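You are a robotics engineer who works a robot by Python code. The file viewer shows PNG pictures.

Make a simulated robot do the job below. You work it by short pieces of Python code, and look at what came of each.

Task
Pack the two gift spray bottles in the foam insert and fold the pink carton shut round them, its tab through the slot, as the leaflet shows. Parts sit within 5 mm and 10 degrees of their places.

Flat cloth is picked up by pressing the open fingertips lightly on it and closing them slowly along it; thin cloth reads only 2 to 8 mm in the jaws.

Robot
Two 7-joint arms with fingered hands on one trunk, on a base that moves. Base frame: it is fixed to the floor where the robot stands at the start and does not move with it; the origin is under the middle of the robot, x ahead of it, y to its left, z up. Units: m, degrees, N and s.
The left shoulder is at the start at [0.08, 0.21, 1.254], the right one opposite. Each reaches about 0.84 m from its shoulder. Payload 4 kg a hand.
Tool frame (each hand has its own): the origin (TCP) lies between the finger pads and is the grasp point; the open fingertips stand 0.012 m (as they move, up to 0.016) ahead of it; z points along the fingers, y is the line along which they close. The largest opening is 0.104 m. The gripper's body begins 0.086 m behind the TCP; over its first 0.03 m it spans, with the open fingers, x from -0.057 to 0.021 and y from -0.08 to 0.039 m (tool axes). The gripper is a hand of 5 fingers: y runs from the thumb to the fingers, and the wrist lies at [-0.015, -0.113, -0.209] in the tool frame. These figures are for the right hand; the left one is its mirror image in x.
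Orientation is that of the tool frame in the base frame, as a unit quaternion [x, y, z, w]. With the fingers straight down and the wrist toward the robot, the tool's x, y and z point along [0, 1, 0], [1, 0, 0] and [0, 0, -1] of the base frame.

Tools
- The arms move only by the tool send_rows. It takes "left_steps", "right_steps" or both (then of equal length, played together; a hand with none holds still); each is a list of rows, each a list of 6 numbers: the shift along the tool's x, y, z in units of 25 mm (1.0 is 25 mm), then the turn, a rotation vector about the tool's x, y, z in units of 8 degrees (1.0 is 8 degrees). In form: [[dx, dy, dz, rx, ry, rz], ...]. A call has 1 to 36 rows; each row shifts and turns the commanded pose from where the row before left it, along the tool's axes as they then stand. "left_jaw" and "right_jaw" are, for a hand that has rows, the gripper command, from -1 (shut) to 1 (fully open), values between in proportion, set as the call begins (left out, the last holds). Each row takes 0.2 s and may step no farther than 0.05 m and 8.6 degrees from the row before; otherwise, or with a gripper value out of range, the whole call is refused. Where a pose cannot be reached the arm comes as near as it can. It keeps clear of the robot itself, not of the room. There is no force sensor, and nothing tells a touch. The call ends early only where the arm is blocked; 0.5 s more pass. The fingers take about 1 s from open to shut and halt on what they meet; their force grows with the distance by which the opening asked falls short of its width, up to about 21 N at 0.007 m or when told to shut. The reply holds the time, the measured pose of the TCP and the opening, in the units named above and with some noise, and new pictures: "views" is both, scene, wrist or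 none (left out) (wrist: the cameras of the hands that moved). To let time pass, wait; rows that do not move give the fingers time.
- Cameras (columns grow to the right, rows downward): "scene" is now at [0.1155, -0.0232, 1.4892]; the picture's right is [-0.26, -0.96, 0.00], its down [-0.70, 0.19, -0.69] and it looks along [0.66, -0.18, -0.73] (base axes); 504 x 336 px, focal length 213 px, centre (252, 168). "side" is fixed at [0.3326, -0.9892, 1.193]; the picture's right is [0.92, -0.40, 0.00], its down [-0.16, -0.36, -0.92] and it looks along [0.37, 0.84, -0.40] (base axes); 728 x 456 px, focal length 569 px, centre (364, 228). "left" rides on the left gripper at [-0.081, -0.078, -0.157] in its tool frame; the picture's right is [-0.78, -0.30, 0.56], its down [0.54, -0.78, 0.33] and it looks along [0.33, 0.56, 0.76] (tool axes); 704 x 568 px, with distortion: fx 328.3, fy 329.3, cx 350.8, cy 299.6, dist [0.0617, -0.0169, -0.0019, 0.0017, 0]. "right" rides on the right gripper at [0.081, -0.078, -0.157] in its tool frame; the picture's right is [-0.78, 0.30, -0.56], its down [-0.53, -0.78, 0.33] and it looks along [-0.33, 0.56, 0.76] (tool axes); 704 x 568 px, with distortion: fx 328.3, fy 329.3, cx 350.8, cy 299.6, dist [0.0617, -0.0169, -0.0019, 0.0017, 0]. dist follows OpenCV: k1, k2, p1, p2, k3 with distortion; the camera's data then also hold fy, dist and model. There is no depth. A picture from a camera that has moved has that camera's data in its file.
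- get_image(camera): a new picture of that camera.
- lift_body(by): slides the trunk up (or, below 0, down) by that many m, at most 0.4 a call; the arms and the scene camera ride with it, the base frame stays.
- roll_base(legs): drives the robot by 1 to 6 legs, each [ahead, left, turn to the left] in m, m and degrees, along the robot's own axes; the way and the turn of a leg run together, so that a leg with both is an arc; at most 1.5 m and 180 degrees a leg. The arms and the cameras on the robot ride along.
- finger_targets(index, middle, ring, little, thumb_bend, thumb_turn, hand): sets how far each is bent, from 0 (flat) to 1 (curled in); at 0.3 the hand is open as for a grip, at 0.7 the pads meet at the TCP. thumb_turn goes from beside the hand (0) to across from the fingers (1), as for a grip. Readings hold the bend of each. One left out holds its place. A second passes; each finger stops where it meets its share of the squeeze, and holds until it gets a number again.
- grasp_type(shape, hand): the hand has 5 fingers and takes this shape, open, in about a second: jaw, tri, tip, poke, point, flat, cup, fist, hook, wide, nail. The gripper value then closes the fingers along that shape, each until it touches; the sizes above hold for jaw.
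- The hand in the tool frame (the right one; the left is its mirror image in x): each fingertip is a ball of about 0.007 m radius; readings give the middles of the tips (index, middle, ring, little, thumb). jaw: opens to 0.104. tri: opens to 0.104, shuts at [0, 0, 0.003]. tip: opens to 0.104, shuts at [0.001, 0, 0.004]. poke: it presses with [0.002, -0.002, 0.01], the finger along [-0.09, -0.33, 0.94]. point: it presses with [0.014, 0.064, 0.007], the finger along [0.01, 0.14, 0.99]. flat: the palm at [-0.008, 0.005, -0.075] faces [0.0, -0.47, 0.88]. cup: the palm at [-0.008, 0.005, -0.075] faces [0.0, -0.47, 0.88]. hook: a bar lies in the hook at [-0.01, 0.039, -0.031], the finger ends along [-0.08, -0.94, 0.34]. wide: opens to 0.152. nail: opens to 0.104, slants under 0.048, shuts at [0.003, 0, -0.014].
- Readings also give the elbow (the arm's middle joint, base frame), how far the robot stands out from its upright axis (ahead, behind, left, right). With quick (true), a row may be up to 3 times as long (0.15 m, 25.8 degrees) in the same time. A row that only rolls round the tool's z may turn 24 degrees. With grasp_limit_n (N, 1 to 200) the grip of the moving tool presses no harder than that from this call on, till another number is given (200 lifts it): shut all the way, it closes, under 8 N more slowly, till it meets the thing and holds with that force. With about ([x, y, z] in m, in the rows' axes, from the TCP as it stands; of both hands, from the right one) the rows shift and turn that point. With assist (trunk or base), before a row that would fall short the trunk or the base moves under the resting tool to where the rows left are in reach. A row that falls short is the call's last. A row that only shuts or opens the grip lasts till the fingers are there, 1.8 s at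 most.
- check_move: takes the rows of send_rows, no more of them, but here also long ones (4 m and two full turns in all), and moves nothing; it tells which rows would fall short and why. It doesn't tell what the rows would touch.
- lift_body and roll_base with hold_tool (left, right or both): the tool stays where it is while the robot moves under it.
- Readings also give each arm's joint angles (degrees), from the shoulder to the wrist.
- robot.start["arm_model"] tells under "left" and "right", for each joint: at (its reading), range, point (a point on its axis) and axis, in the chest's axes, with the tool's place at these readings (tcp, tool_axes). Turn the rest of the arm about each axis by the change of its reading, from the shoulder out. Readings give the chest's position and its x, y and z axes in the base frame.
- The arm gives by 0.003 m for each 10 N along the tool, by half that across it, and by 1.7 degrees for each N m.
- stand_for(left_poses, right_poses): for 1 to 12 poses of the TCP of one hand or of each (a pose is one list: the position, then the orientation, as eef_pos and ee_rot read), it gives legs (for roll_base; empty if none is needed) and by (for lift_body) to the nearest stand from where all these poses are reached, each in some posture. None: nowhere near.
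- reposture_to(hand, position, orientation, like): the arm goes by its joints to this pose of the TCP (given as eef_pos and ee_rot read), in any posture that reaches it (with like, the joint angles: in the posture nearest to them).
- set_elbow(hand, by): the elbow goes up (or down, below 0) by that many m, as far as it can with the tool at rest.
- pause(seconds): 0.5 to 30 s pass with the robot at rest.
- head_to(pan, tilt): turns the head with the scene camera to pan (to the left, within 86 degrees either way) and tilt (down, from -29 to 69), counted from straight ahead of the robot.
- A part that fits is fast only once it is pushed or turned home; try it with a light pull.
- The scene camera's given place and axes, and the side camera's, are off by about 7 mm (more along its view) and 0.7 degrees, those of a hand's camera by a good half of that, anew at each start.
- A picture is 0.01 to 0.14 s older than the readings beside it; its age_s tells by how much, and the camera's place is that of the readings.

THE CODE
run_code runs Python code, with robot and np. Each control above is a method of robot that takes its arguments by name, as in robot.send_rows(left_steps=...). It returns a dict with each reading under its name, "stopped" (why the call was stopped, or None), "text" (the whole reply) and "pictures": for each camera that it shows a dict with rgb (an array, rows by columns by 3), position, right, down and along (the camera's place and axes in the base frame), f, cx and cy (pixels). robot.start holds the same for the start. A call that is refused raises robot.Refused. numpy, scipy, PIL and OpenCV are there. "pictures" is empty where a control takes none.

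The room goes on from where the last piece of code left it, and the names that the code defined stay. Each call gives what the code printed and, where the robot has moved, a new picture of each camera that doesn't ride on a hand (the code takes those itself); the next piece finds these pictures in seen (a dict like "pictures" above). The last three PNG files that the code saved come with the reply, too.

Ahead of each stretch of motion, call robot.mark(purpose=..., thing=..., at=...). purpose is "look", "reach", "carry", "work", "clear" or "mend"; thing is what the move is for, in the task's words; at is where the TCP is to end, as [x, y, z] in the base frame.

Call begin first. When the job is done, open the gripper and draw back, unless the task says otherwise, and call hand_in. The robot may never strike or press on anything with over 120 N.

Request:
begin()

```text
The code runs in /workdir/runs/start0.
t: 0.0
left_eef_pos: [0.5049, 0.0778, 0.9947]
left_ee_rot: [0.707, 0.707, 0.0, -0.001]
left_finger_gap: 0.1036
left_shape: jaw
left_bend: [0.3, 0.3, 0.3, 0.3, 0.3, 0.97]
left_fingertips: [[-0.0067, 0.0575, 0.0031], [0.0112, 0.0586, 0.0035], [0.0281, 0.0601, -0.0001], [0.0431, 0.0568, -0.0185], [-0.0001, -0.0588, 0.0024]]
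left_joint angles: [-15.6, 29.3, -6.4, 105.0, -10.1, -99.2, 17.4]
left_elbow: [0.2065, 0.1767, 0.9826]
right_eef_pos: [0.3382, -0.2613, 1.0151]
right_ee_rot: [0.707, 0.707, 0.0, 0.001]
right_finger_gap: 0.1037
right_shape: jaw
right_bend: [0.3, 0.3, 0.3, 0.3, 0.3, 0.97]
right_fingertips: [[0.0055, 0.0579, 0.003], [-0.0115, 0.0595, 0.0045], [-0.028, 0.0597, -0.0002], [-0.0431, 0.0578, -0.0178], [0.0001, -0.0583, 0.0018]]
right_joint angles: [11.4, 8.9, 13.6, 141.5, 14.3, -115.2, -15.2]
right_elbow: [0.1053, -0.2087, 0.9542]
trunk travel left (down, up): [-0.629, 0.211]
robot x, y, heading: [-0.0016, 0.0026, -0.1]
stands out: [0.58, 0.27, 0.289, 0.324]
chest position: [0.0031, -0.0009, 1.2522]
chest axes: [[1.0, 0.0, -0.0019], [0.0, 1.0, 0.0004], [0.0019, -0.0004, 1.0]]
head pan, tilt: [-15.3, 46.6]
at 0 s; pictures: scene, side
```

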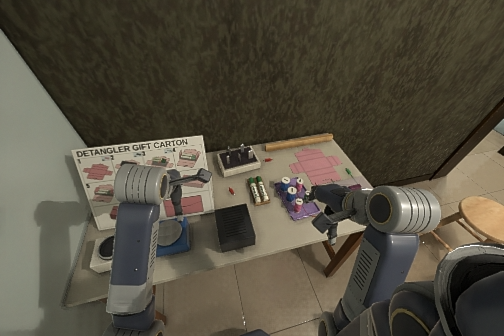

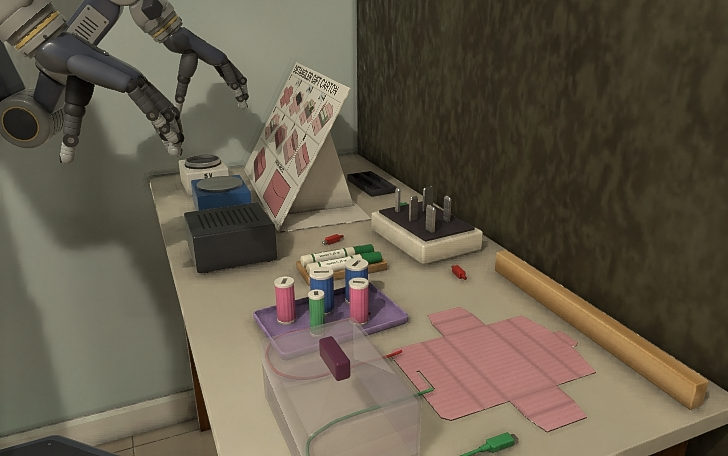

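```python
from PIL import Image
import cv2, json
print(robot.start.keys())
print(robot.start['arm_model'])
def save(p,name,scale=1,crop=None):
    im=Image.fromarray(p['rgb'] if isinstance(p,dict) else p)
    if crop: im=im.crop(crop)
    if scale!=1: im=im.resize((int(im.width*scale),int(im.height*scale)),Image.LANCZOS)
    im.save(name)
P={}
for c in ['scene','side','left','right']:
    r=robot.get_image(camera=c)
    P[c]=r['pictures'][c]
    print(c,{k:v for k,v in P[c].items() if k!='rgb'})
save(P['scene'],'scene.png',3)
save(P['left'],'left.png',1.5)
save(P['right'],'right.png',1.5)
```

```text
dict_keys(['stopped', 'text', 't', 'left_eef_pos', 'left_ee_rot', 'left_finger_gap', 'left_shape', 'left_bend', 'left_fingertips', 'left_joint angles', 'left_elbow', 'right_eef_pos', 'right_ee_rot', 'right_finger_gap', 'right_shape', 'right_bend', 'right_fingertips', 'right_joint angles', 'right_elbow', 'trunk travel left (down, up)', 'robot x, y, heading', 'stands out', 'chest position', 'chest axes', 'head pan, tilt', 'pictures', 'arm_model'])
{'left': {'at': [-15.55, 29.26, -6.42, 104.98, -10.12, -99.16, 17.36], 'range': [[-107.0, 107.0], [-66.0, 124.0], [-147.0, 147.0], [2.0, 147.0], [-164.0, 164.0], [-115.0, 115.0], [-172.0, 172.0]], 'point': [[0.0774, 0.2105, 0.0702], [0.0776, 0.2105, 0.0002], [0.1201, 0.1987, -0.0783], [0.2033, 0.1779, -0.271], [0.2528, 0.1539, -0.1899], [0.3864, 0.0939, -0.0479], [0.4287, 0.0938, -0.1037]], 'axis': [[-0.0019, 0.0004, 1.0], [-0.2681, -0.9634, -0.0001], [-0.4725, 0.1314, 0.8715], [-0.3603, -0.9312, -0.055], [-0.6548, 0.2944, -0.6961], [-0.2379, -0.9545, -0.1799], [-0.604, 0.0003, 0.797]], 'slides': [False, False, False, False, False, False, False], 'tcp': [0.5005, 0.0788, -0.2568], 'tool_axes': [[0.0, 1.0, -0.0004], [1.0, 0.0, 0.0028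], [0.0028, -0.0004, -1.0]]}, 'right': {'at': [11.44, 8.88, 13.62, 141.47, 14.31, -115.24, -15.25], 'range': [[-107.0, 107.0], [-66.0, 124.0], [-147.0, 147.0], [2.0, 147.0], [-164.0, 164.0], [-115.0, 115.0], [-172.0, 172.0]], 'point': [[0.0774, -0.2095, 0.0703], [0.0776, -0.2095, 0.0003], [0.0914, -0.2123, -0.0886], [0.1057, -0.2104, -0.299], [0.1317, -0.2262, -0.2058], [0.2209, -0.2748, -0.0289], [0.2632, -0.2749, -0.0847]], 'axis': [[0.0019, -0.0004, -1.0], [-0.1983, -0.9801, 0.0], [0.1532, -0.031, -0.9877], [-0.4207, -0.9064, -0.0368], [0.4371, -0.2381, 0.8673], [-0.2112, -0.9645, -0.1583], [0.6043, -0.0016, -0.7967]], 'slides': [False, False, False, False, False, False, False], 'tcp': [0.3351, -0.2602, -0.2378], 'tool_axes': [[0.0018, 1.0, -0.0006], [1.0, -0.0018, 0.0032], [0.0032, -0.0007, -1.0]]}}
scene {'position': array([ 0.1155, -0.0232,  1.4892]), 'right': array([-2.640e-01, -9.645e-01,  1.000e-04]), 'down': array([-0.7025,  0.1922, -0.6853]), 'along': array([ 0.6609, -0.181 , -0.7283]), 'f': 212.6, 'cx': 252.0, 'cy': 168.0, 'age_s': 0.034}
side {'position': array([ 0.3326, -0.9892,  1.193 ]), 'right': array([ 0.9154, -0.4025,  0.    ]), 'down': array([-0.1596, -0.3631, -0.918 ]), 'along': array([ 0.3695,  0.8403, -0.3967]), 'f': 569.1, 'cx': 364.0, 'cy': 228.0, 'age_s': 0.034}
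left {'position': array([ 0.4268, -0.0031,  1.1518]), 'right': array([-0.2962, -0.7758, -0.557 ]), 'down': array([-0.777 ,  0.535 , -0.3319]), 'along': array([ 0.5555,  0.3344, -0.7613]), 'f': 328.3, 'cx': 350.8, 'cy': 299.6, 'fy': 329.3, 'dist': array([ 0.0617, -0.0169, -0.0019,  0.0017,  0.    ]), 'model': 'radial', 'age_s': 0.039}
right {'position': array([ 0.2603, -0.1817,  1.1702]), 'right': array([ 0.295, -0.777,  0.556]), 'down': array([-0.7776, -0.5334, -0.333 ]), 'along': array([ 0.5553, -0.3341, -0.7616]), 'f': 328.3, 'cx': 350.8, 'cy': 299.6, 'fy': 329.3, 'dist': array([ 0.0617, -0.0169, -0.0019,  0.0017,  0.    ]), 'model': 'radial', 'age_s': 0.017}
at 0 s; pictures: scene.png, left.png, right.png
```

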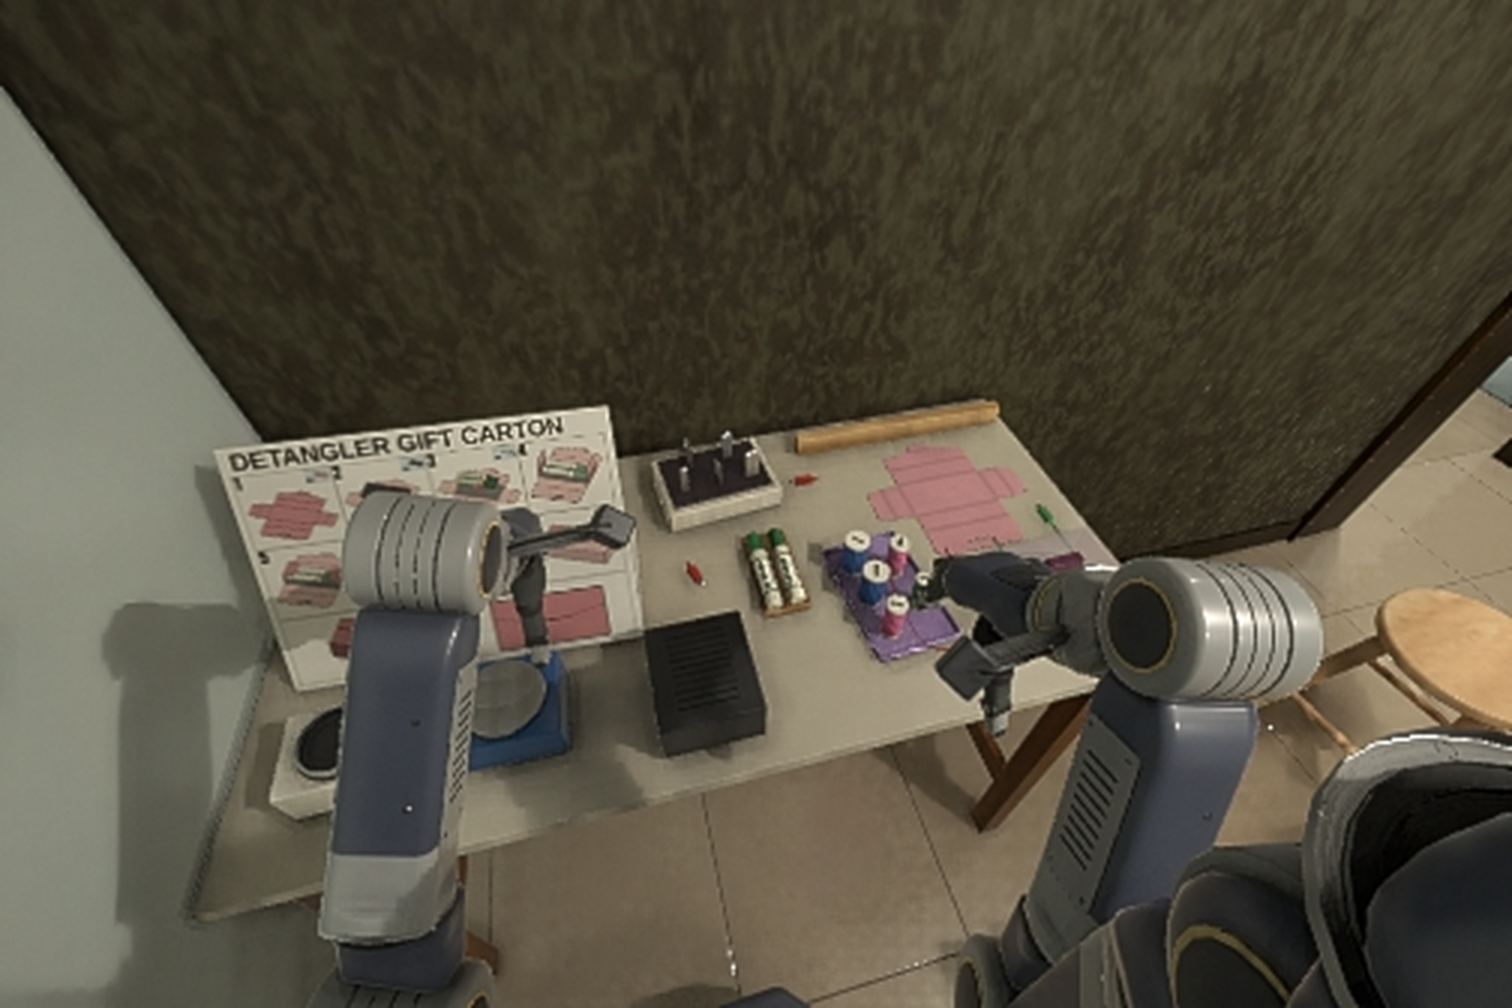

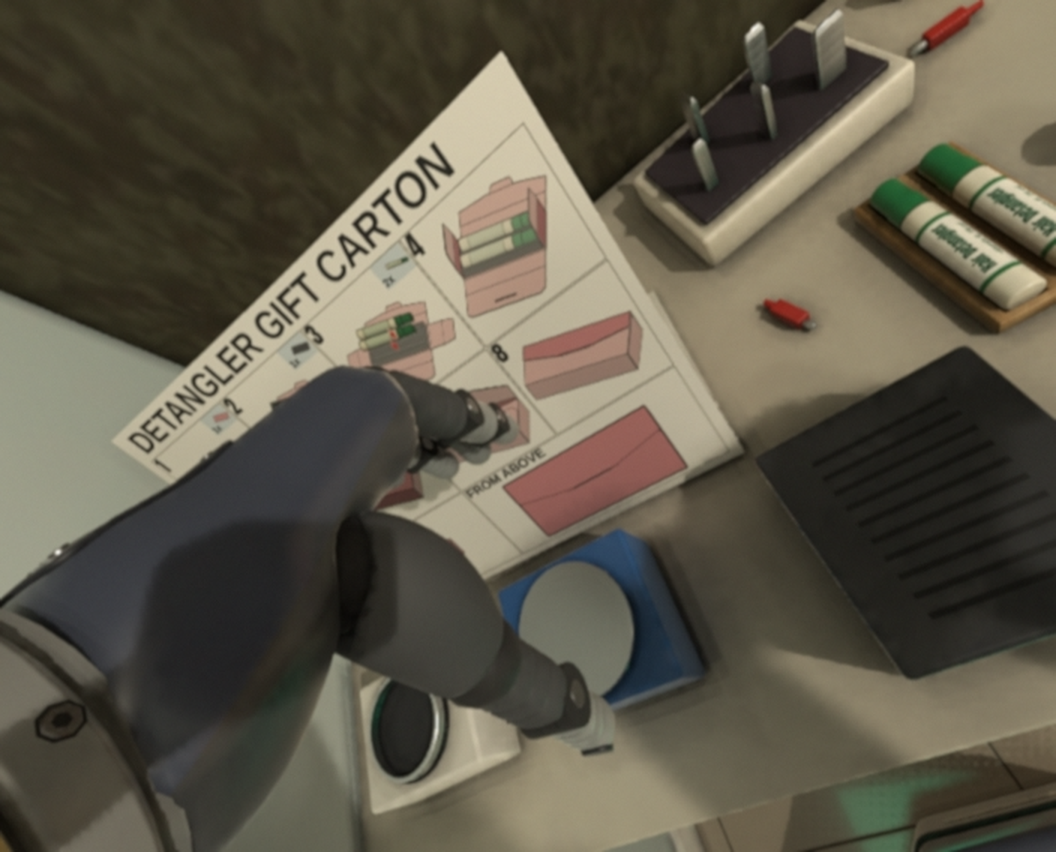

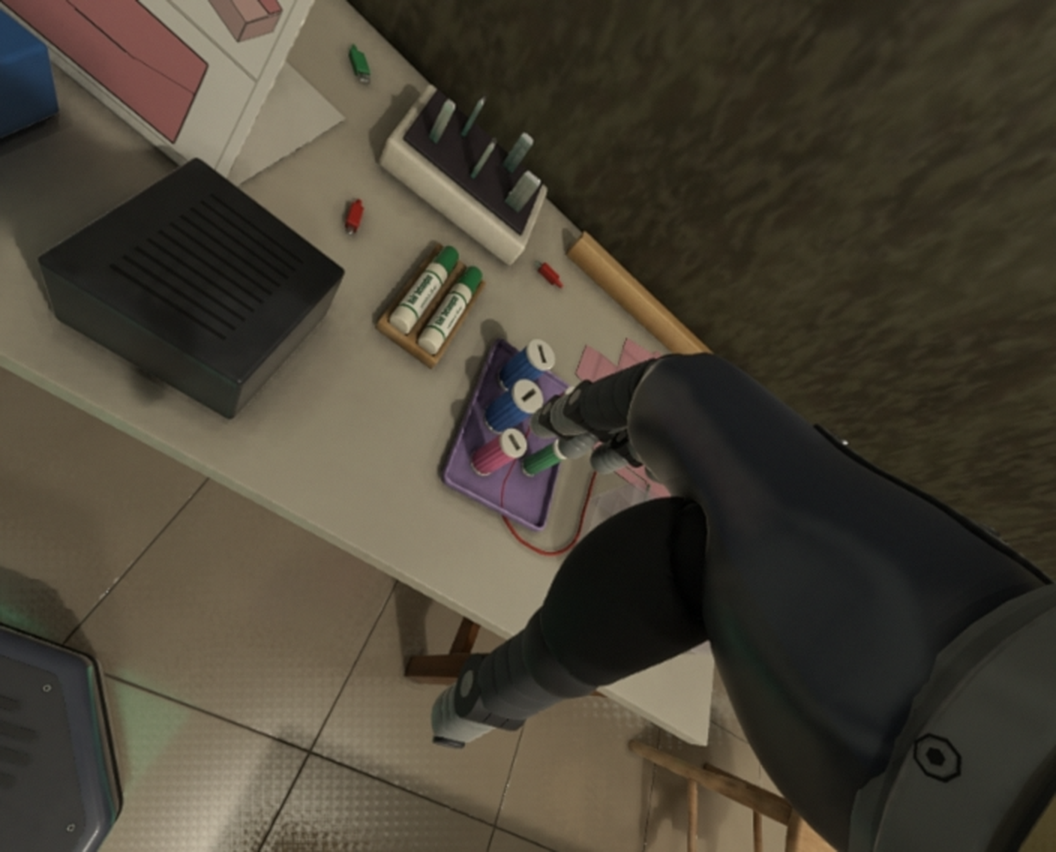

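```python
save(P['side'],'a.png',2.2)
save(P['left'],'b.png',4,(170,30,520,400))
save(P['side'],'c.png',6,(230,50,370,240))
```

```text
at 0 s; pictures: a.png, b.png, c.png
```

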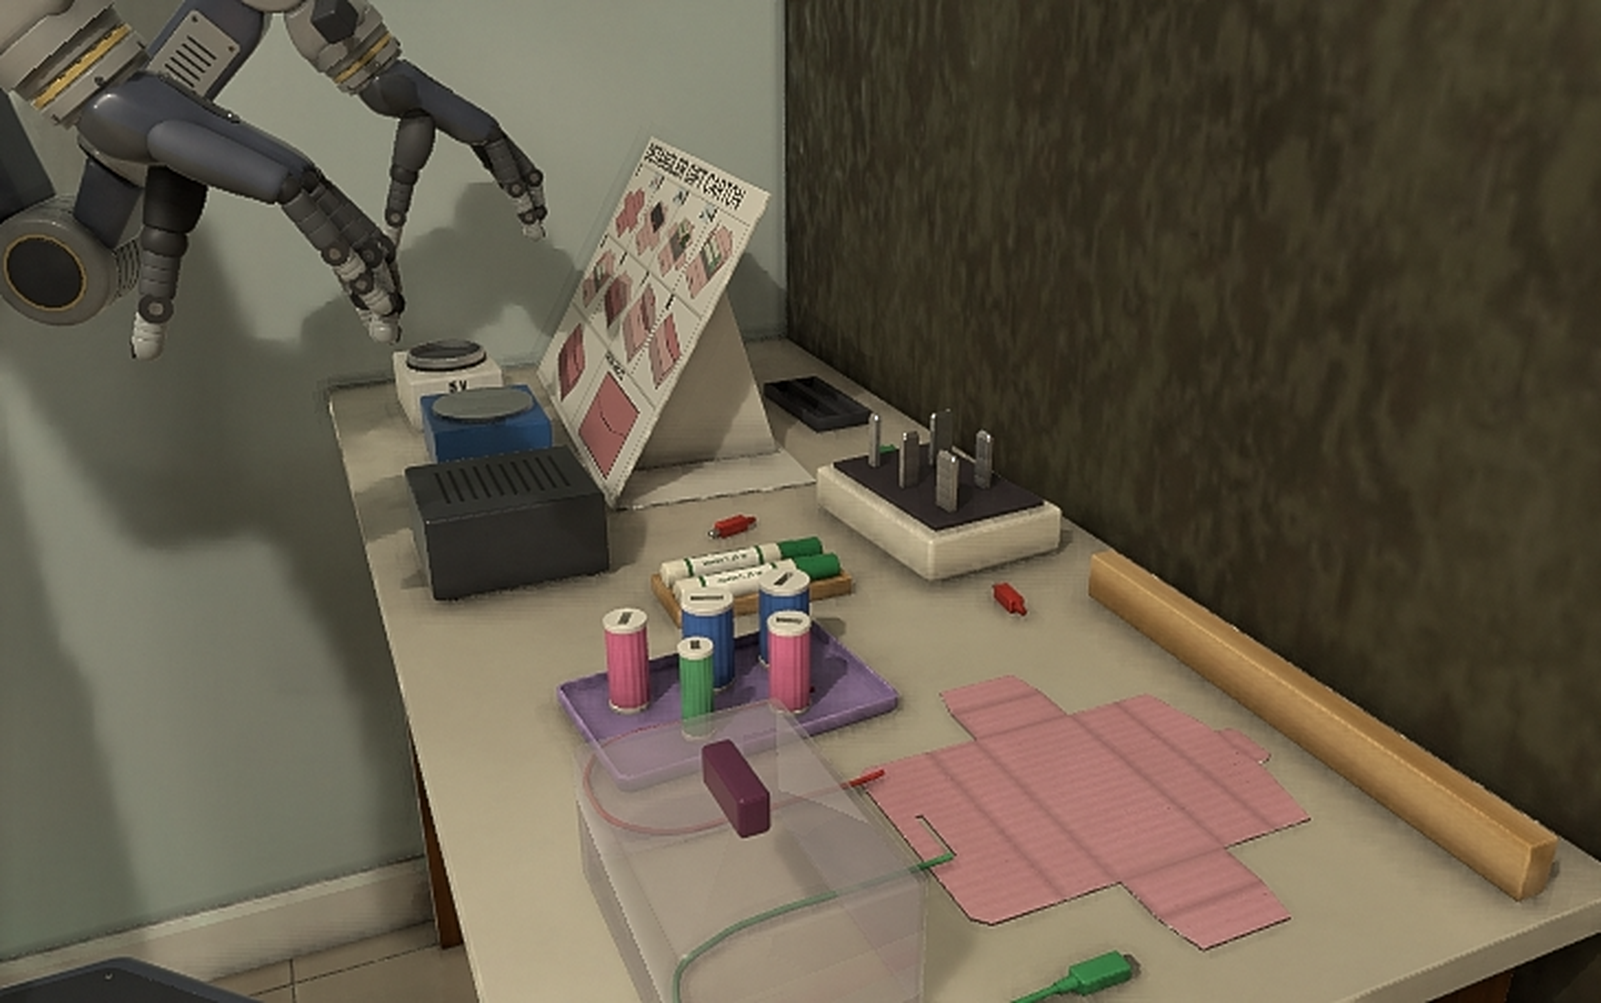

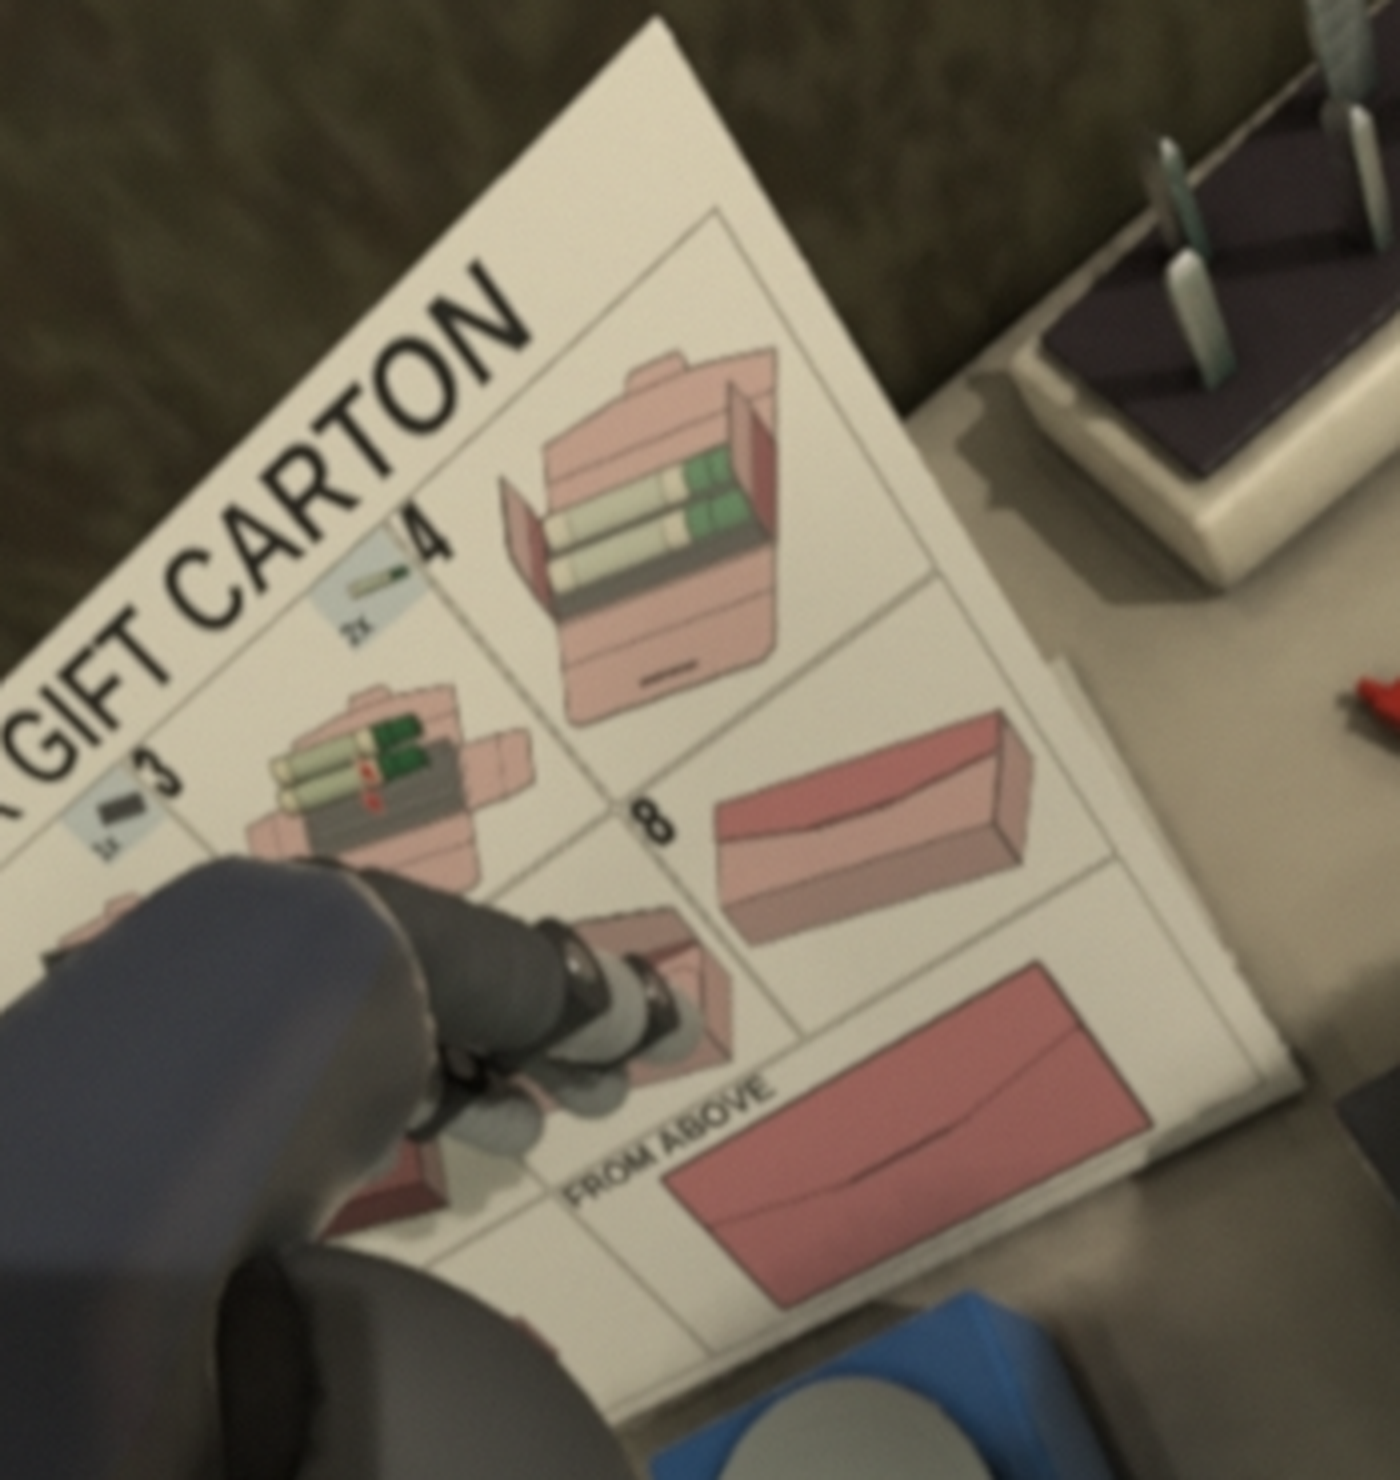

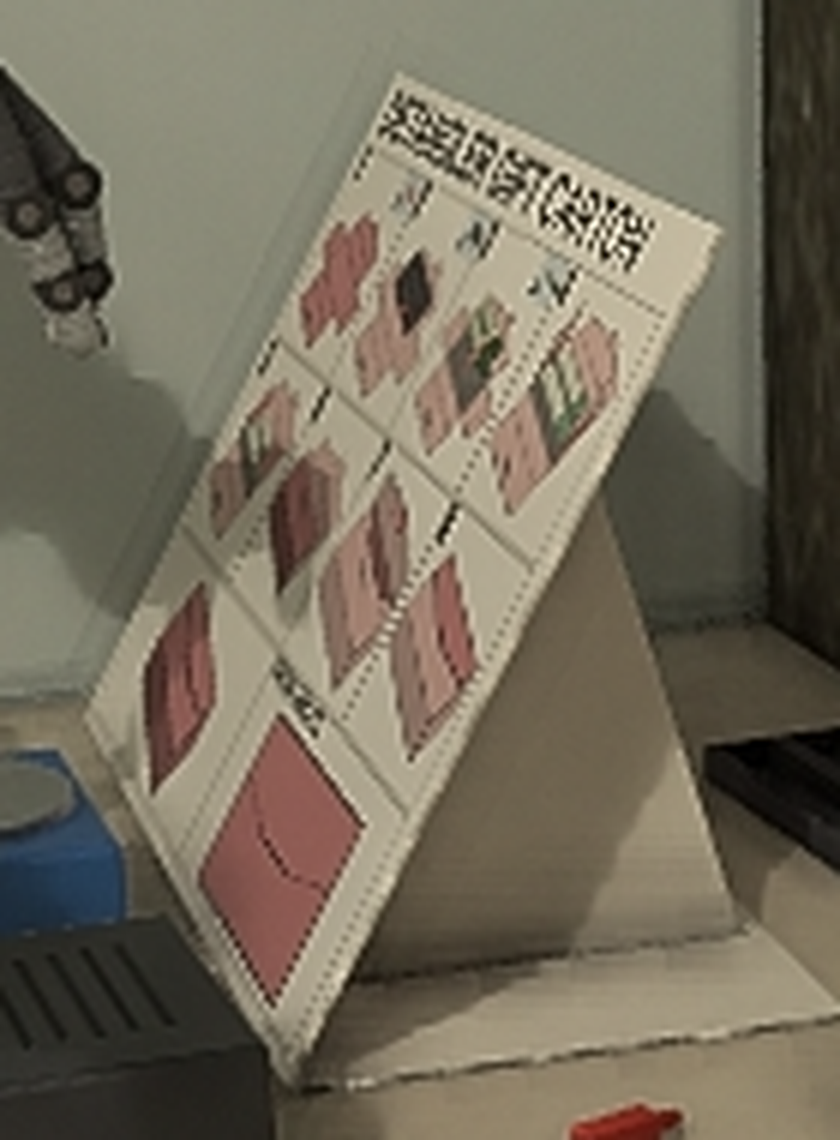

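```python
from scipy.spatial.transform import Rotation as R
def ray(p,u,v):
    fx=p['f']; fy=p.get('fy',fx)
    if 'dist' in p:
        K=np.array([[fx,0,p['cx']],[0,fy,p['cy']],[0,0,1]])
        x,y=cv2.undistortPoints(np.array([[[u,v]]],float),K,np.array(p['dist']))[0,0]
    else:
        x=(u-p['cx'])/fx; y=(v-p['cy'])/fy
    d=np.array(p['right'])*x+np.array(p['down'])*y+np.array(p['along'])
    return np.array(p['position'],float),d/np.linalg.norm(d)
def onz(p,u,v,z):
    o,d=ray(p,u,v); return o+d*(z-o[2])/d[2]
def proj(p,X):
    X=np.atleast_2d(np.array(X,float))-p['position']
    c=np.stack([X@p['right'],X@p['down'],X@p['along']],1)
    fx=p['f']; fy=p.get('fy',fx)
    K=np.array([[fx,0,p['cx']],[0,fy,p['cy']],[0,0,1]])
    return cv2.projectPoints(c,np.zeros(3),np.zeros(3),K,np.array(p.get('dist',np.zeros(5)),float))[0][:,0]
def tri(*obs):
    A=np.zeros((3,3));b=np.zeros(3);L=[]
    for p,u,v in obs:
        o,d=ray(p,u,v);M=np.eye(3)-np.outer(d,d);A+=M;b+=M@o;L.append((o,M))
    X=np.linalg.solve(A,b)
    return X,[round(float(np.linalg.norm(M@(X-o))),4) for o,M in L]
np.set_printoptions(precision=4,suppress=True,linewidth=150)
S=P['side'];C=P['scene'];L_=P['left'];R_=P['right']
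print('red plug',tri((S,732/2.2,526/2.2),(C,695/3,573/3),(L_,787/1.5,313/1.5),(R_,354/1.5,216/1.5)))
print('red plug2',tri((S,1009/2.2,598/2.2),(C,805/3,480/3),(L_,946/1.5,28/1.5),(R_,549/1.5,274/1.5)))
print('carton far left corner',tri((S,1147/2.2,695/2.2),(R_,627/1.5,338/1.5)))
print('carton left flap near',tri((S,940/2.2,693/2.2),(R_,576/1.5,374/1.5),(C,868/3,497/3)))
print('carton left flap far',tri((S,1013/2.2,675/2.2),(R_,586/1.5,345/1.5)))
print('carton far right',tri((S,1310/2.2,819/2.2),(C,961/3,447/3)))
print('leaflet top right',tri((S,770/2.2,193/2.2),(C,607/3,406/3),(L_,501/1.5,52/1.5)))
print('leaflet top left',tri((S,651/2.2,137/2.2),(C,213/3,451/3),(L_,111/1.5,439/1.5)))
print('leaflet bot right',tri((S,612/2.2,506/2.2),(L_,745/1.5,448/1.5)))
```

```text
red plug (array([ 0.6714, -0.088 ,  0.7605]), [0.0072, 0.0033, 0.0041, 0.0051])
red plug2 (array([ 0.8087, -0.2977,  0.7632]), [0.0051, 0.0038, 0.0048, 0.0042])
carton far left corner (array([ 0.8172, -0.4458,  0.761 ]), [0.0033, 0.0033])
carton left flap near (array([ 0.7123, -0.3815,  0.7609]), [0.0155, 0.013, 0.0259])
carton left flap far (array([ 0.7524, -0.3887,  0.7594]), [0.0027, 0.0027])
carton far right (array([ 0.8195, -0.5829,  0.7551]), [0.0007, 0.0007])
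leaflet top right (array([ 0.7365, -0.0132,  1.0215]), [0.0061, 0.0018, 0.0047])
leaflet top left (array([0.7697, 0.4089, 1.0193]), [0.0102, 0.0041, 0.0069])
leaflet bot right (array([ 0.5895, -0.0055,  0.7575]), [0.0047, 0.0047])
at 0 s; pictures: none, as the robot has not moved
```

```python
def ortho(p,x0,x1,y0,y1,z,res=0.001,grid=0.05,name=None):
    # image: up = +x, left = +y
    xs=np.arange(x1,x0,-res); ys=np.arange(y1,y0,-res)
    X,Y=np.meshgrid(xs,ys,indexing='ij')
    pts=np.stack([X.ravel(),Y.ravel(),np.full(X.size,z)],1)
    D=pts-p['position']
    c=np.stack([D@p['right'],D@p['down'],D@p['along']],1)
    xn=c[:,0]/c[:,2]; yn=c[:,1]/c[:,2]
    bad=(c[:,2]<0.01)|(np.hypot(xn,yn)>1.7)
    if 'dist' in p:
        k1,k2,p1,p2,k3=p['dist']; r2=xn**2+yn**2
        f=1+k1*r2+k2*r2**2
        xn,yn=xn*f+2*p1*xn*yn+p2*(r2+2*xn**2), yn*f+p1*(r2+2*yn**2)+2*p2*xn*yn
    u=xn*p['f']+p['cx']; v=yn*p.get('fy',p['f'])+p['cy']
    u[bad]=-10
    im=cv2.remap(p['rgb'],u.reshape(X.shape).astype(np.float32),v.reshape(X.shape).astype(np.float32),cv2.INTER_CUBIC)
    im=np.ascontiguousarray(im)
    if grid:
        ov=im.copy()
        for gx in np.arange(np.ceil(x0/grid)*grid,x1,grid):
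            r=int(round((x1-gx)/res)); cv2.line(ov,(0,r),(im.shape[1],r),(0,255,255),1)
        for gy in np.arange(np.ceil(y0/grid)*grid,y1,grid):
            c_=int(round((y1-gy)/res)); cv2.line(ov,(c_,0),(c_,im.shape[0]),(0,255,255),1)
        im=cv2.addWeighted(ov,0.3,im,0.7,0)
        for gx in np.arange(np.ceil(x0/grid)*grid,x1,grid):
            r=int(round((x1-gx)/res)); cv2.putText(im,'%.3f'%gx if grid<0.01 else '%.2f'%gx,(2,r-2),0,0.4,(255,255,0),1)
        for gy in np.arange(np.ceil(y0/grid)*grid,y1,grid):
            c_=int(round((y1-gy)/res)); cv2.putText(im,'%.2f'%gy,(c_+2,12),0,0.4,(255,255,0),1)
    if name: Image.fromarray(im).save(name)
    return im
ortho(S,0.3,1.05,-0.8,0.7,0.755,0.001,name='a.png')
ortho(C,0.3,1.05,-0.8,0.7,0.755,0.001,name='b.png')
save(S,'c.png',10,(335,160,410,205))
```

```text
at 0 s; pictures: a.png, b.png, c.png
```

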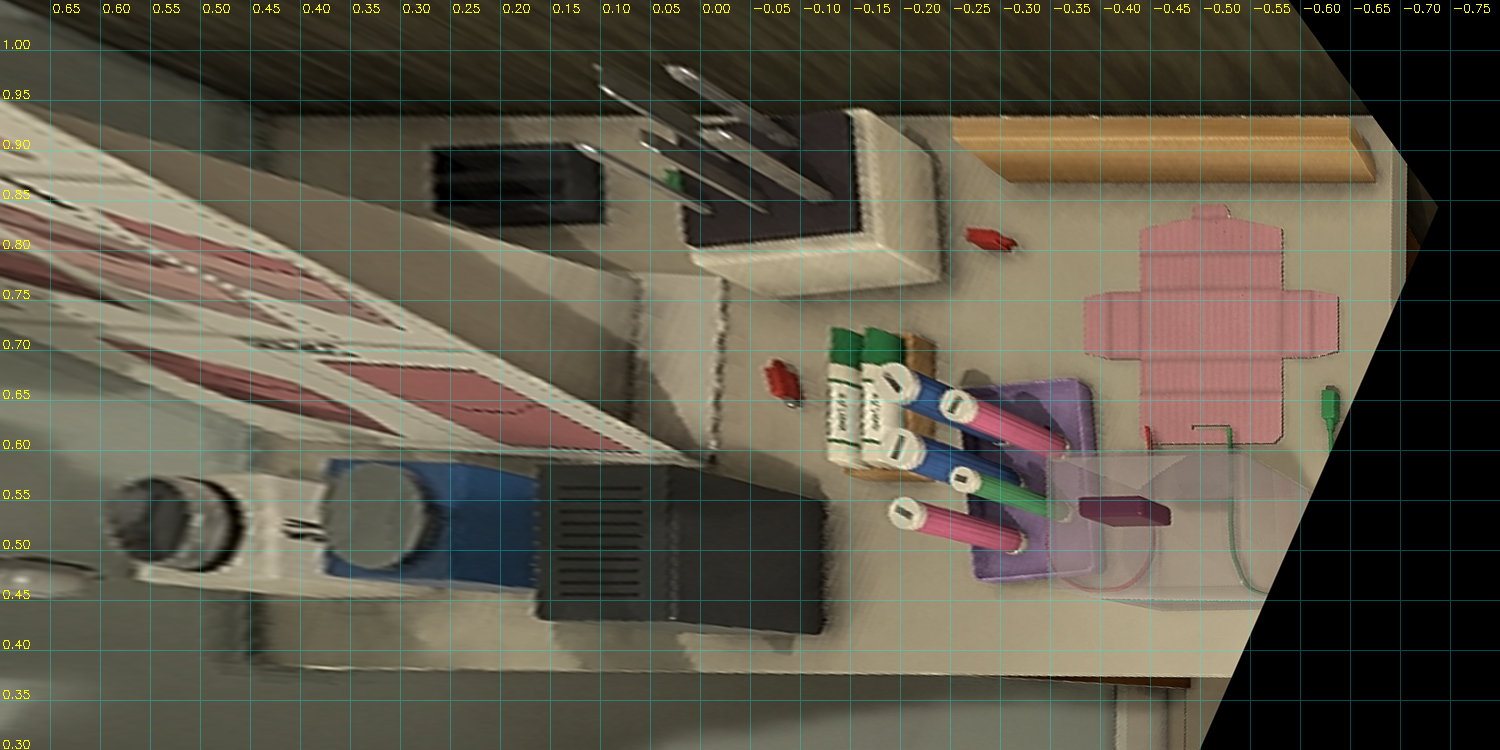

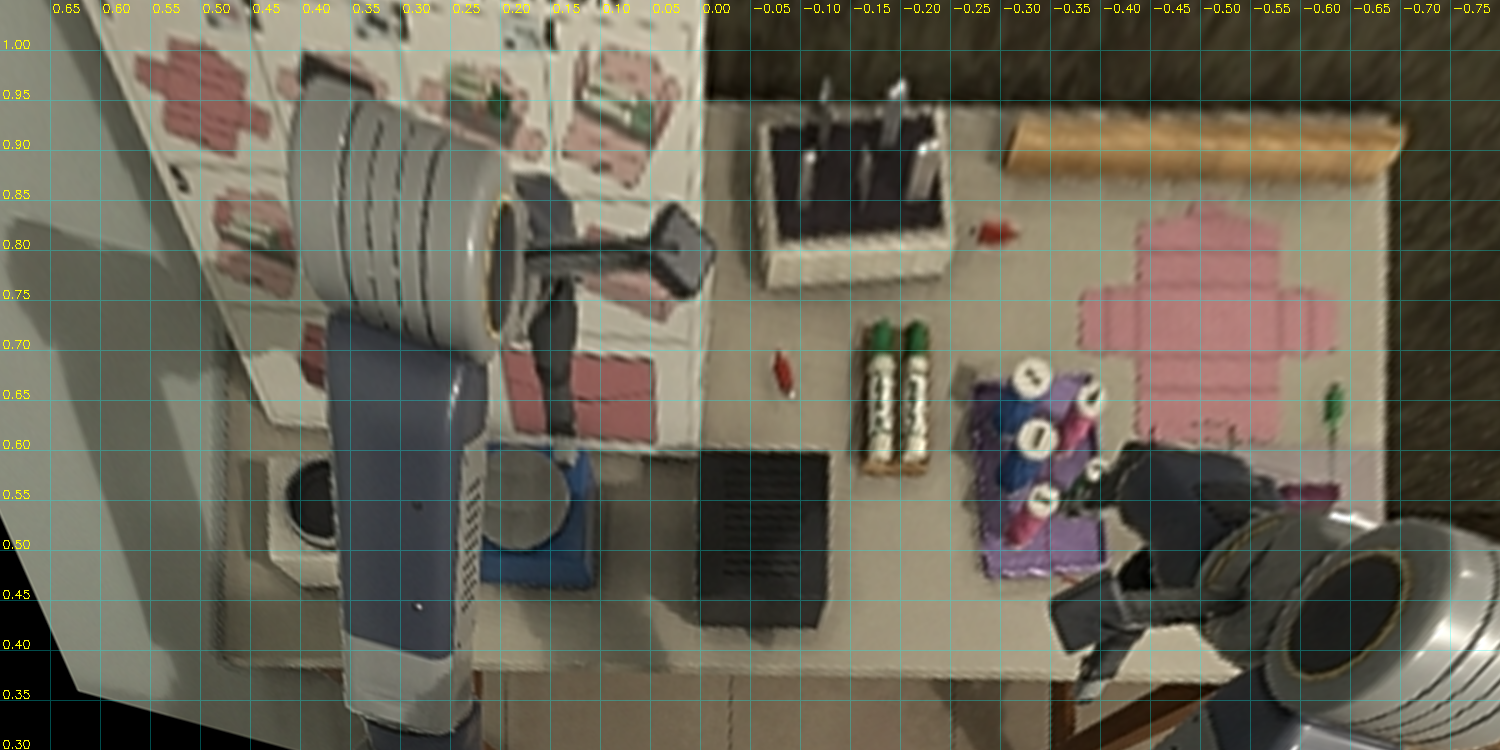

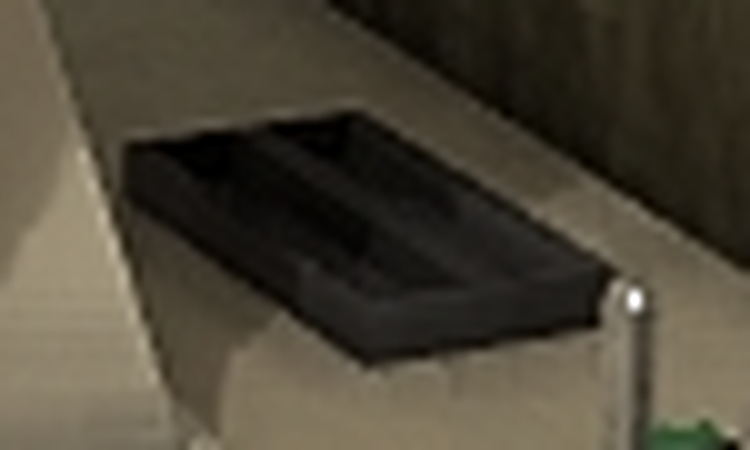

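```python
def avg(cam,n=6):
    ims=[];ps=[]
    for i in range(n):
        p=robot.get_image(camera=cam)['pictures'][cam]; ims.append(p['rgb'].astype(float)); ps.append(p)
    q=dict(p); q['rgb']=np.clip(np.mean(ims,0)+0.5,0,255).astype(np.uint8)
    for k in ['position','right','down','along']:
        q[k]=np.mean([pp[k] for pp in ps],0)
    return q
S=avg('side');C=avg('scene');L_=avg('left');R_=avg('right')
S0,C0,L0,R0=S,C,L_,R_
save(S,'a.png',6,(370,290,620,456))
save(S,'b.png',5,(230,220,470,456))
ortho(S,0.57,0.9,-0.68,-0.35,0.756,0.0003,grid=0.02,name='c.png');
```

```text
at 0 s; pictures: a.png, b.png, c.png
```

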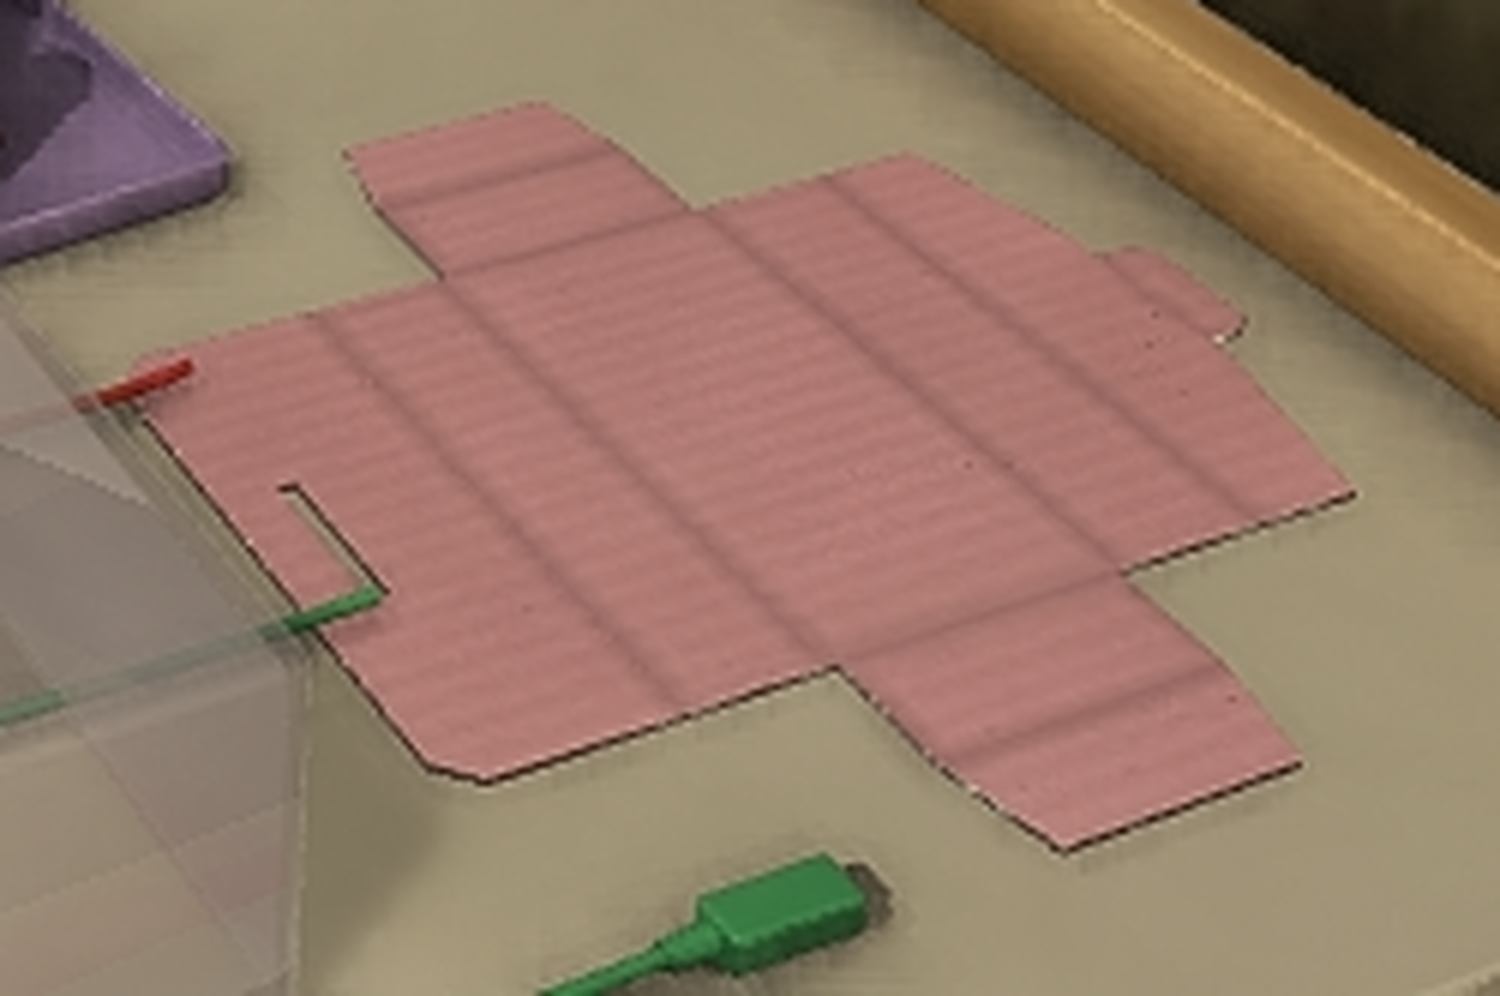

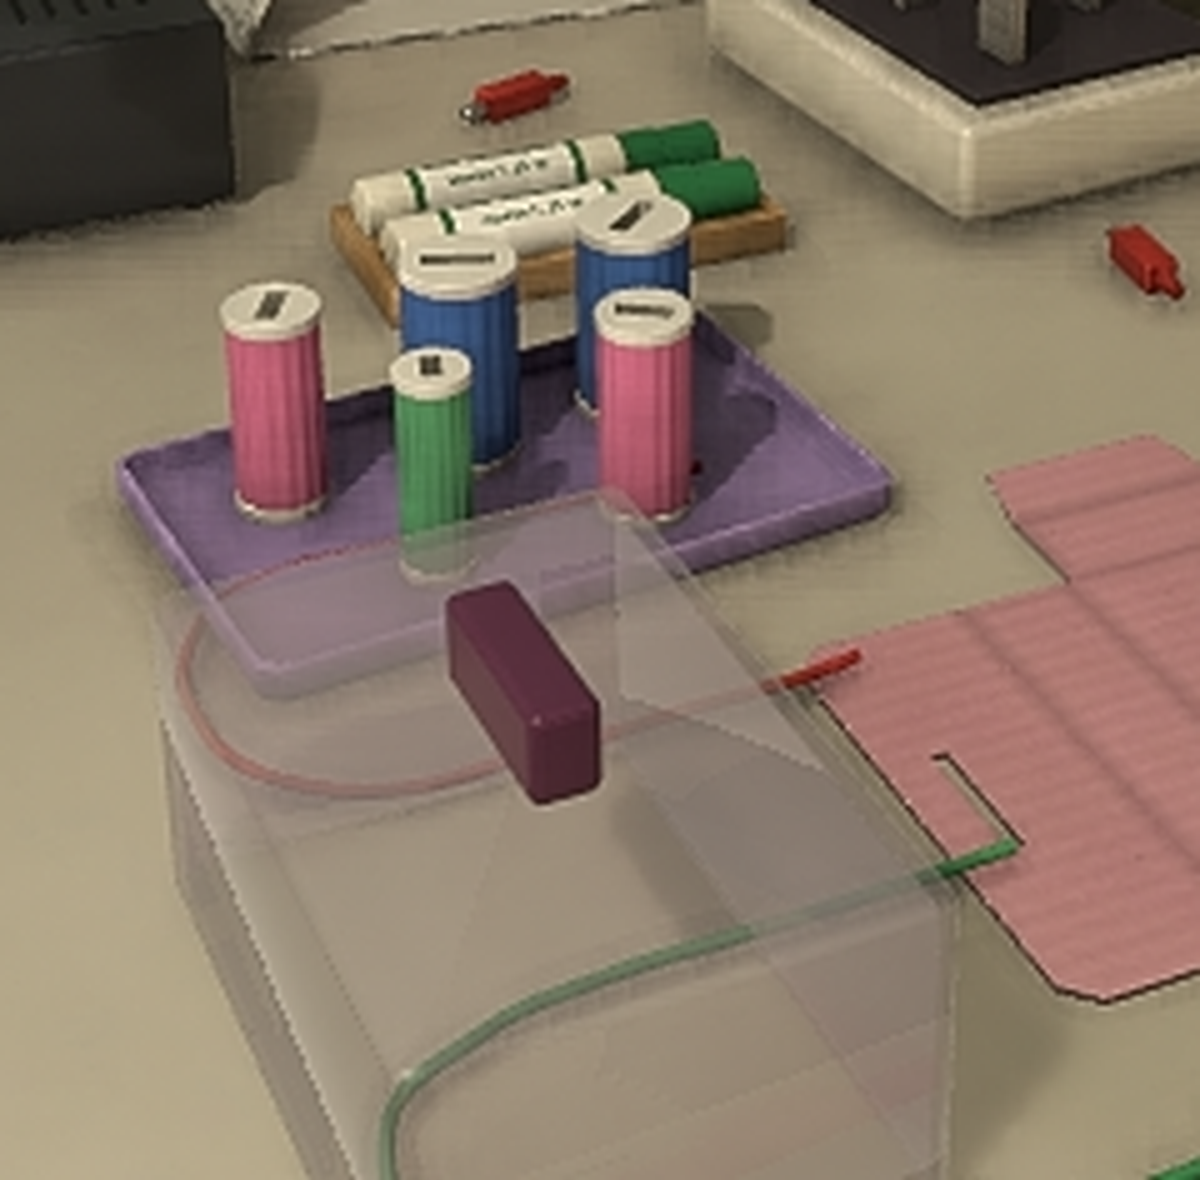

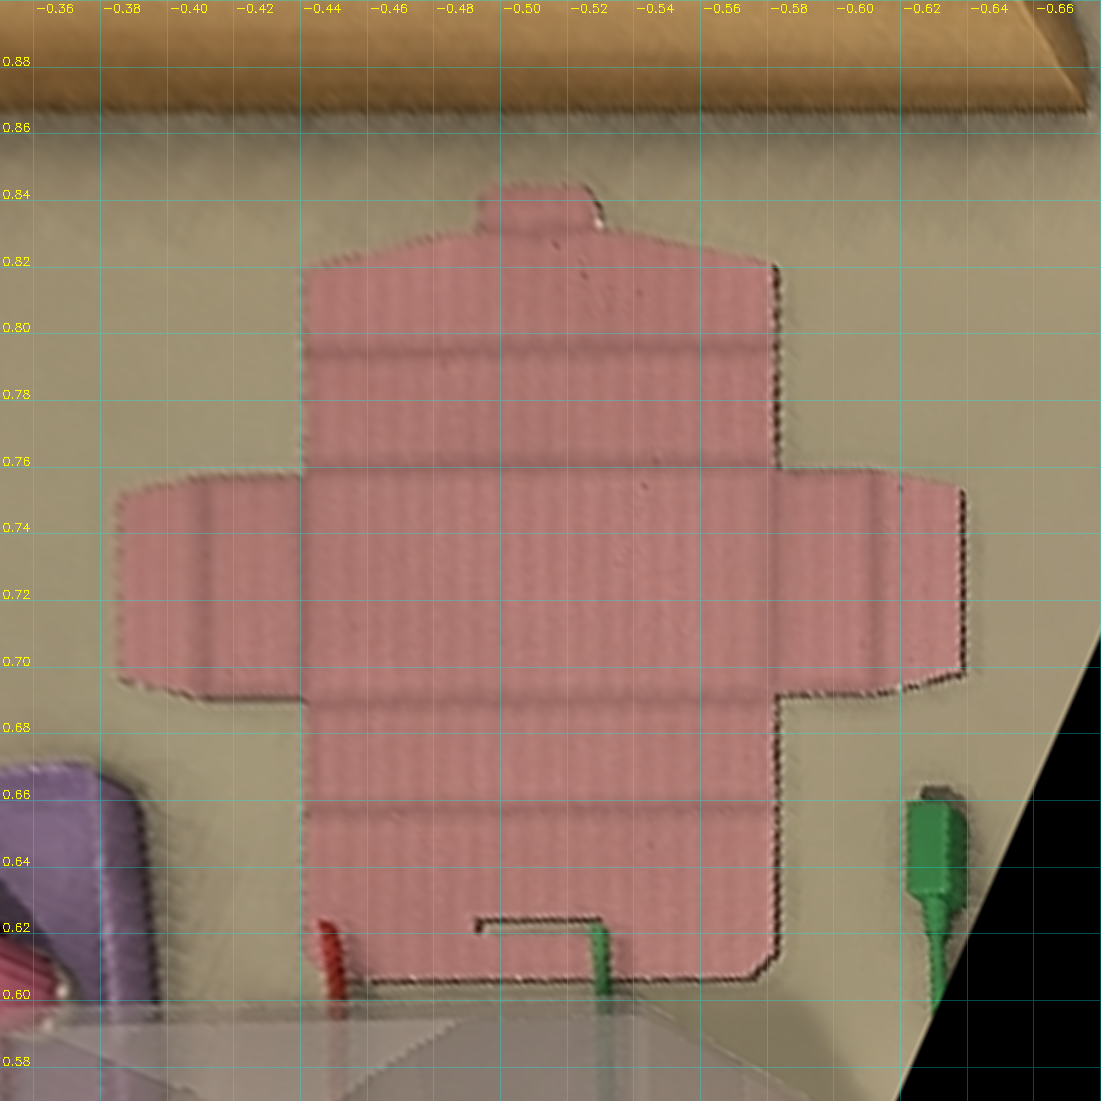

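```python
ZT=0.755
def sb(u,v): return (230+u/5,220+v/5)
print('cover far-right bottom',onz(S,*sb(617,695),ZT))
print('cover far-left bottom',onz(S,*sb(175,870),ZT))
p=onz(S,*sb(617,695),ZT)
o,d=ray(S,*sb(612,490)); t=np.linalg.norm((p-o)[:2])/np.linalg.norm(d[:2]); print('cover top',o+t*d)
print('handle',tri((S,*sb(520,650)),(C,1065/3,560/3)))
print('foam',[onz(S,335+u/10-0.5,160+v/10-0.5,ZT) for u,v in [(368,367),(605,325),(125,200)]])
for z in (0.77,0.772,0.774):
  print('foam top',[onz(S,335+u/10-0.5,160+v/10-0.5,z) for u,v in [(368,308),(612,268),(123,143),(358,108)]])
print('green plug',onz(R_,359/1.5,63/1.5,0.76))
print('leg foot',onz(C,985/3,825/3,0),onz(R_,410/1.5,668/1.5,0))
print('left leg foot',onz(C,487/3,970/3,0), onz(S,450/2.2,945/2.2,0))
print('stool',onz(C,1450/3,650/3,0.45))
for z in (0.2,0.25,0.3,0.35):
    print('base',z,onz(R_,95/1.5,660/1.5,z),onz(R_,122/1.5,800/1.5,z),onz(C,770/3,990/3,z),onz(S,120/2.2,958/2.2,z),onz(L_,920/1.5,822/1.5,z))
print('wall left',onz(S,330/2.2,385/2.2,ZT),onz(C,195/3,915/3,ZT),onz(S,787/2.2,340/2.2,ZT))
print('gusset',onz(S,776/2.2,452/2.2,ZT),onz(S,815/2.2,483/2.2,ZT))
save(R_,'a.png',2)
```

```text
cover far-right bottom [ 0.56   -0.4387  0.755 ]
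cover far-left bottom [ 0.4405 -0.459   0.755 ]
cover top [ 0.5593 -0.4384  0.8157]
handle (array([ 0.4984, -0.5357,  0.8494]), [0.0004, 0.0004])
foam [array([0.8274, 0.0955, 0.755 ]), array([0.8881, 0.099 , 0.755 ]), array([0.8219, 0.2256, 0.755 ])]
foam top [array([0.826 , 0.0928, 0.77  ]), array([0.8875, 0.0951, 0.77  ]), array([0.8209, 0.224 , 0.77  ]), array([0.884 , 0.2266, 0.77  ])]
foam top [array([0.8237, 0.0877, 0.772 ]), array([0.8849, 0.09  , 0.772 ]), array([0.8186, 0.2183, 0.772 ]), array([0.8814, 0.2208, 0.772 ])]
foam top [array([0.8214, 0.0826, 0.774 ]), array([0.8823, 0.0849, 0.774 ]), array([0.8163, 0.2126, 0.774 ]), array([0.8788, 0.2151, 0.774 ])]
green plug [0.8783 0.0098 0.76  ]
leg foot [ 0.4104 -0.6207  0.    ] [ 0.4249 -0.6173  0.    ]
left leg foot [0.4293 0.4205 0.    ] [0.426  0.3735 0.    ]
stool [ 0.3654 -1.4163  0.45  ]
base 0.2 [ 0.2495 -0.1088  0.2   ] [ 0.1184 -0.2395  0.2   ] [ 0.239  -0.0806  0.2   ] [0.0795 0.2692 0.2   ] [0.2723 0.0836 0.2   ]
base 0.25 [ 0.2501 -0.1125  0.25  ] [ 0.1257 -0.2365  0.25  ] [ 0.2342 -0.0784  0.25  ] [0.0922 0.2058 0.25  ] [0.2804 0.079  0.25  ]
base 0.3 [ 0.2506 -0.1163  0.3   ] [ 0.133  -0.2335  0.3   ] [ 0.2294 -0.0762  0.3   ] [0.105  0.1425 0.3   ] [0.2886 0.0745 0.3   ]
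base 0.35 [ 0.2512 -0.12    0.35  ] [ 0.1403 -0.2305  0.35  ] [ 0.2246 -0.074   0.35  ] [0.1177 0.0791 0.35  ] [0.2967 0.0699 0.35  ]
wall left [0.3891 0.4541 0.755 ] [0.3919 0.4733 0.755 ] [0.9309 0.4145 0.755 ]
gusset [0.7674 0.0594 0.755 ] [ 0.7697 -0.0274  0.755 ]
at 0 s; pictures: a.png
```

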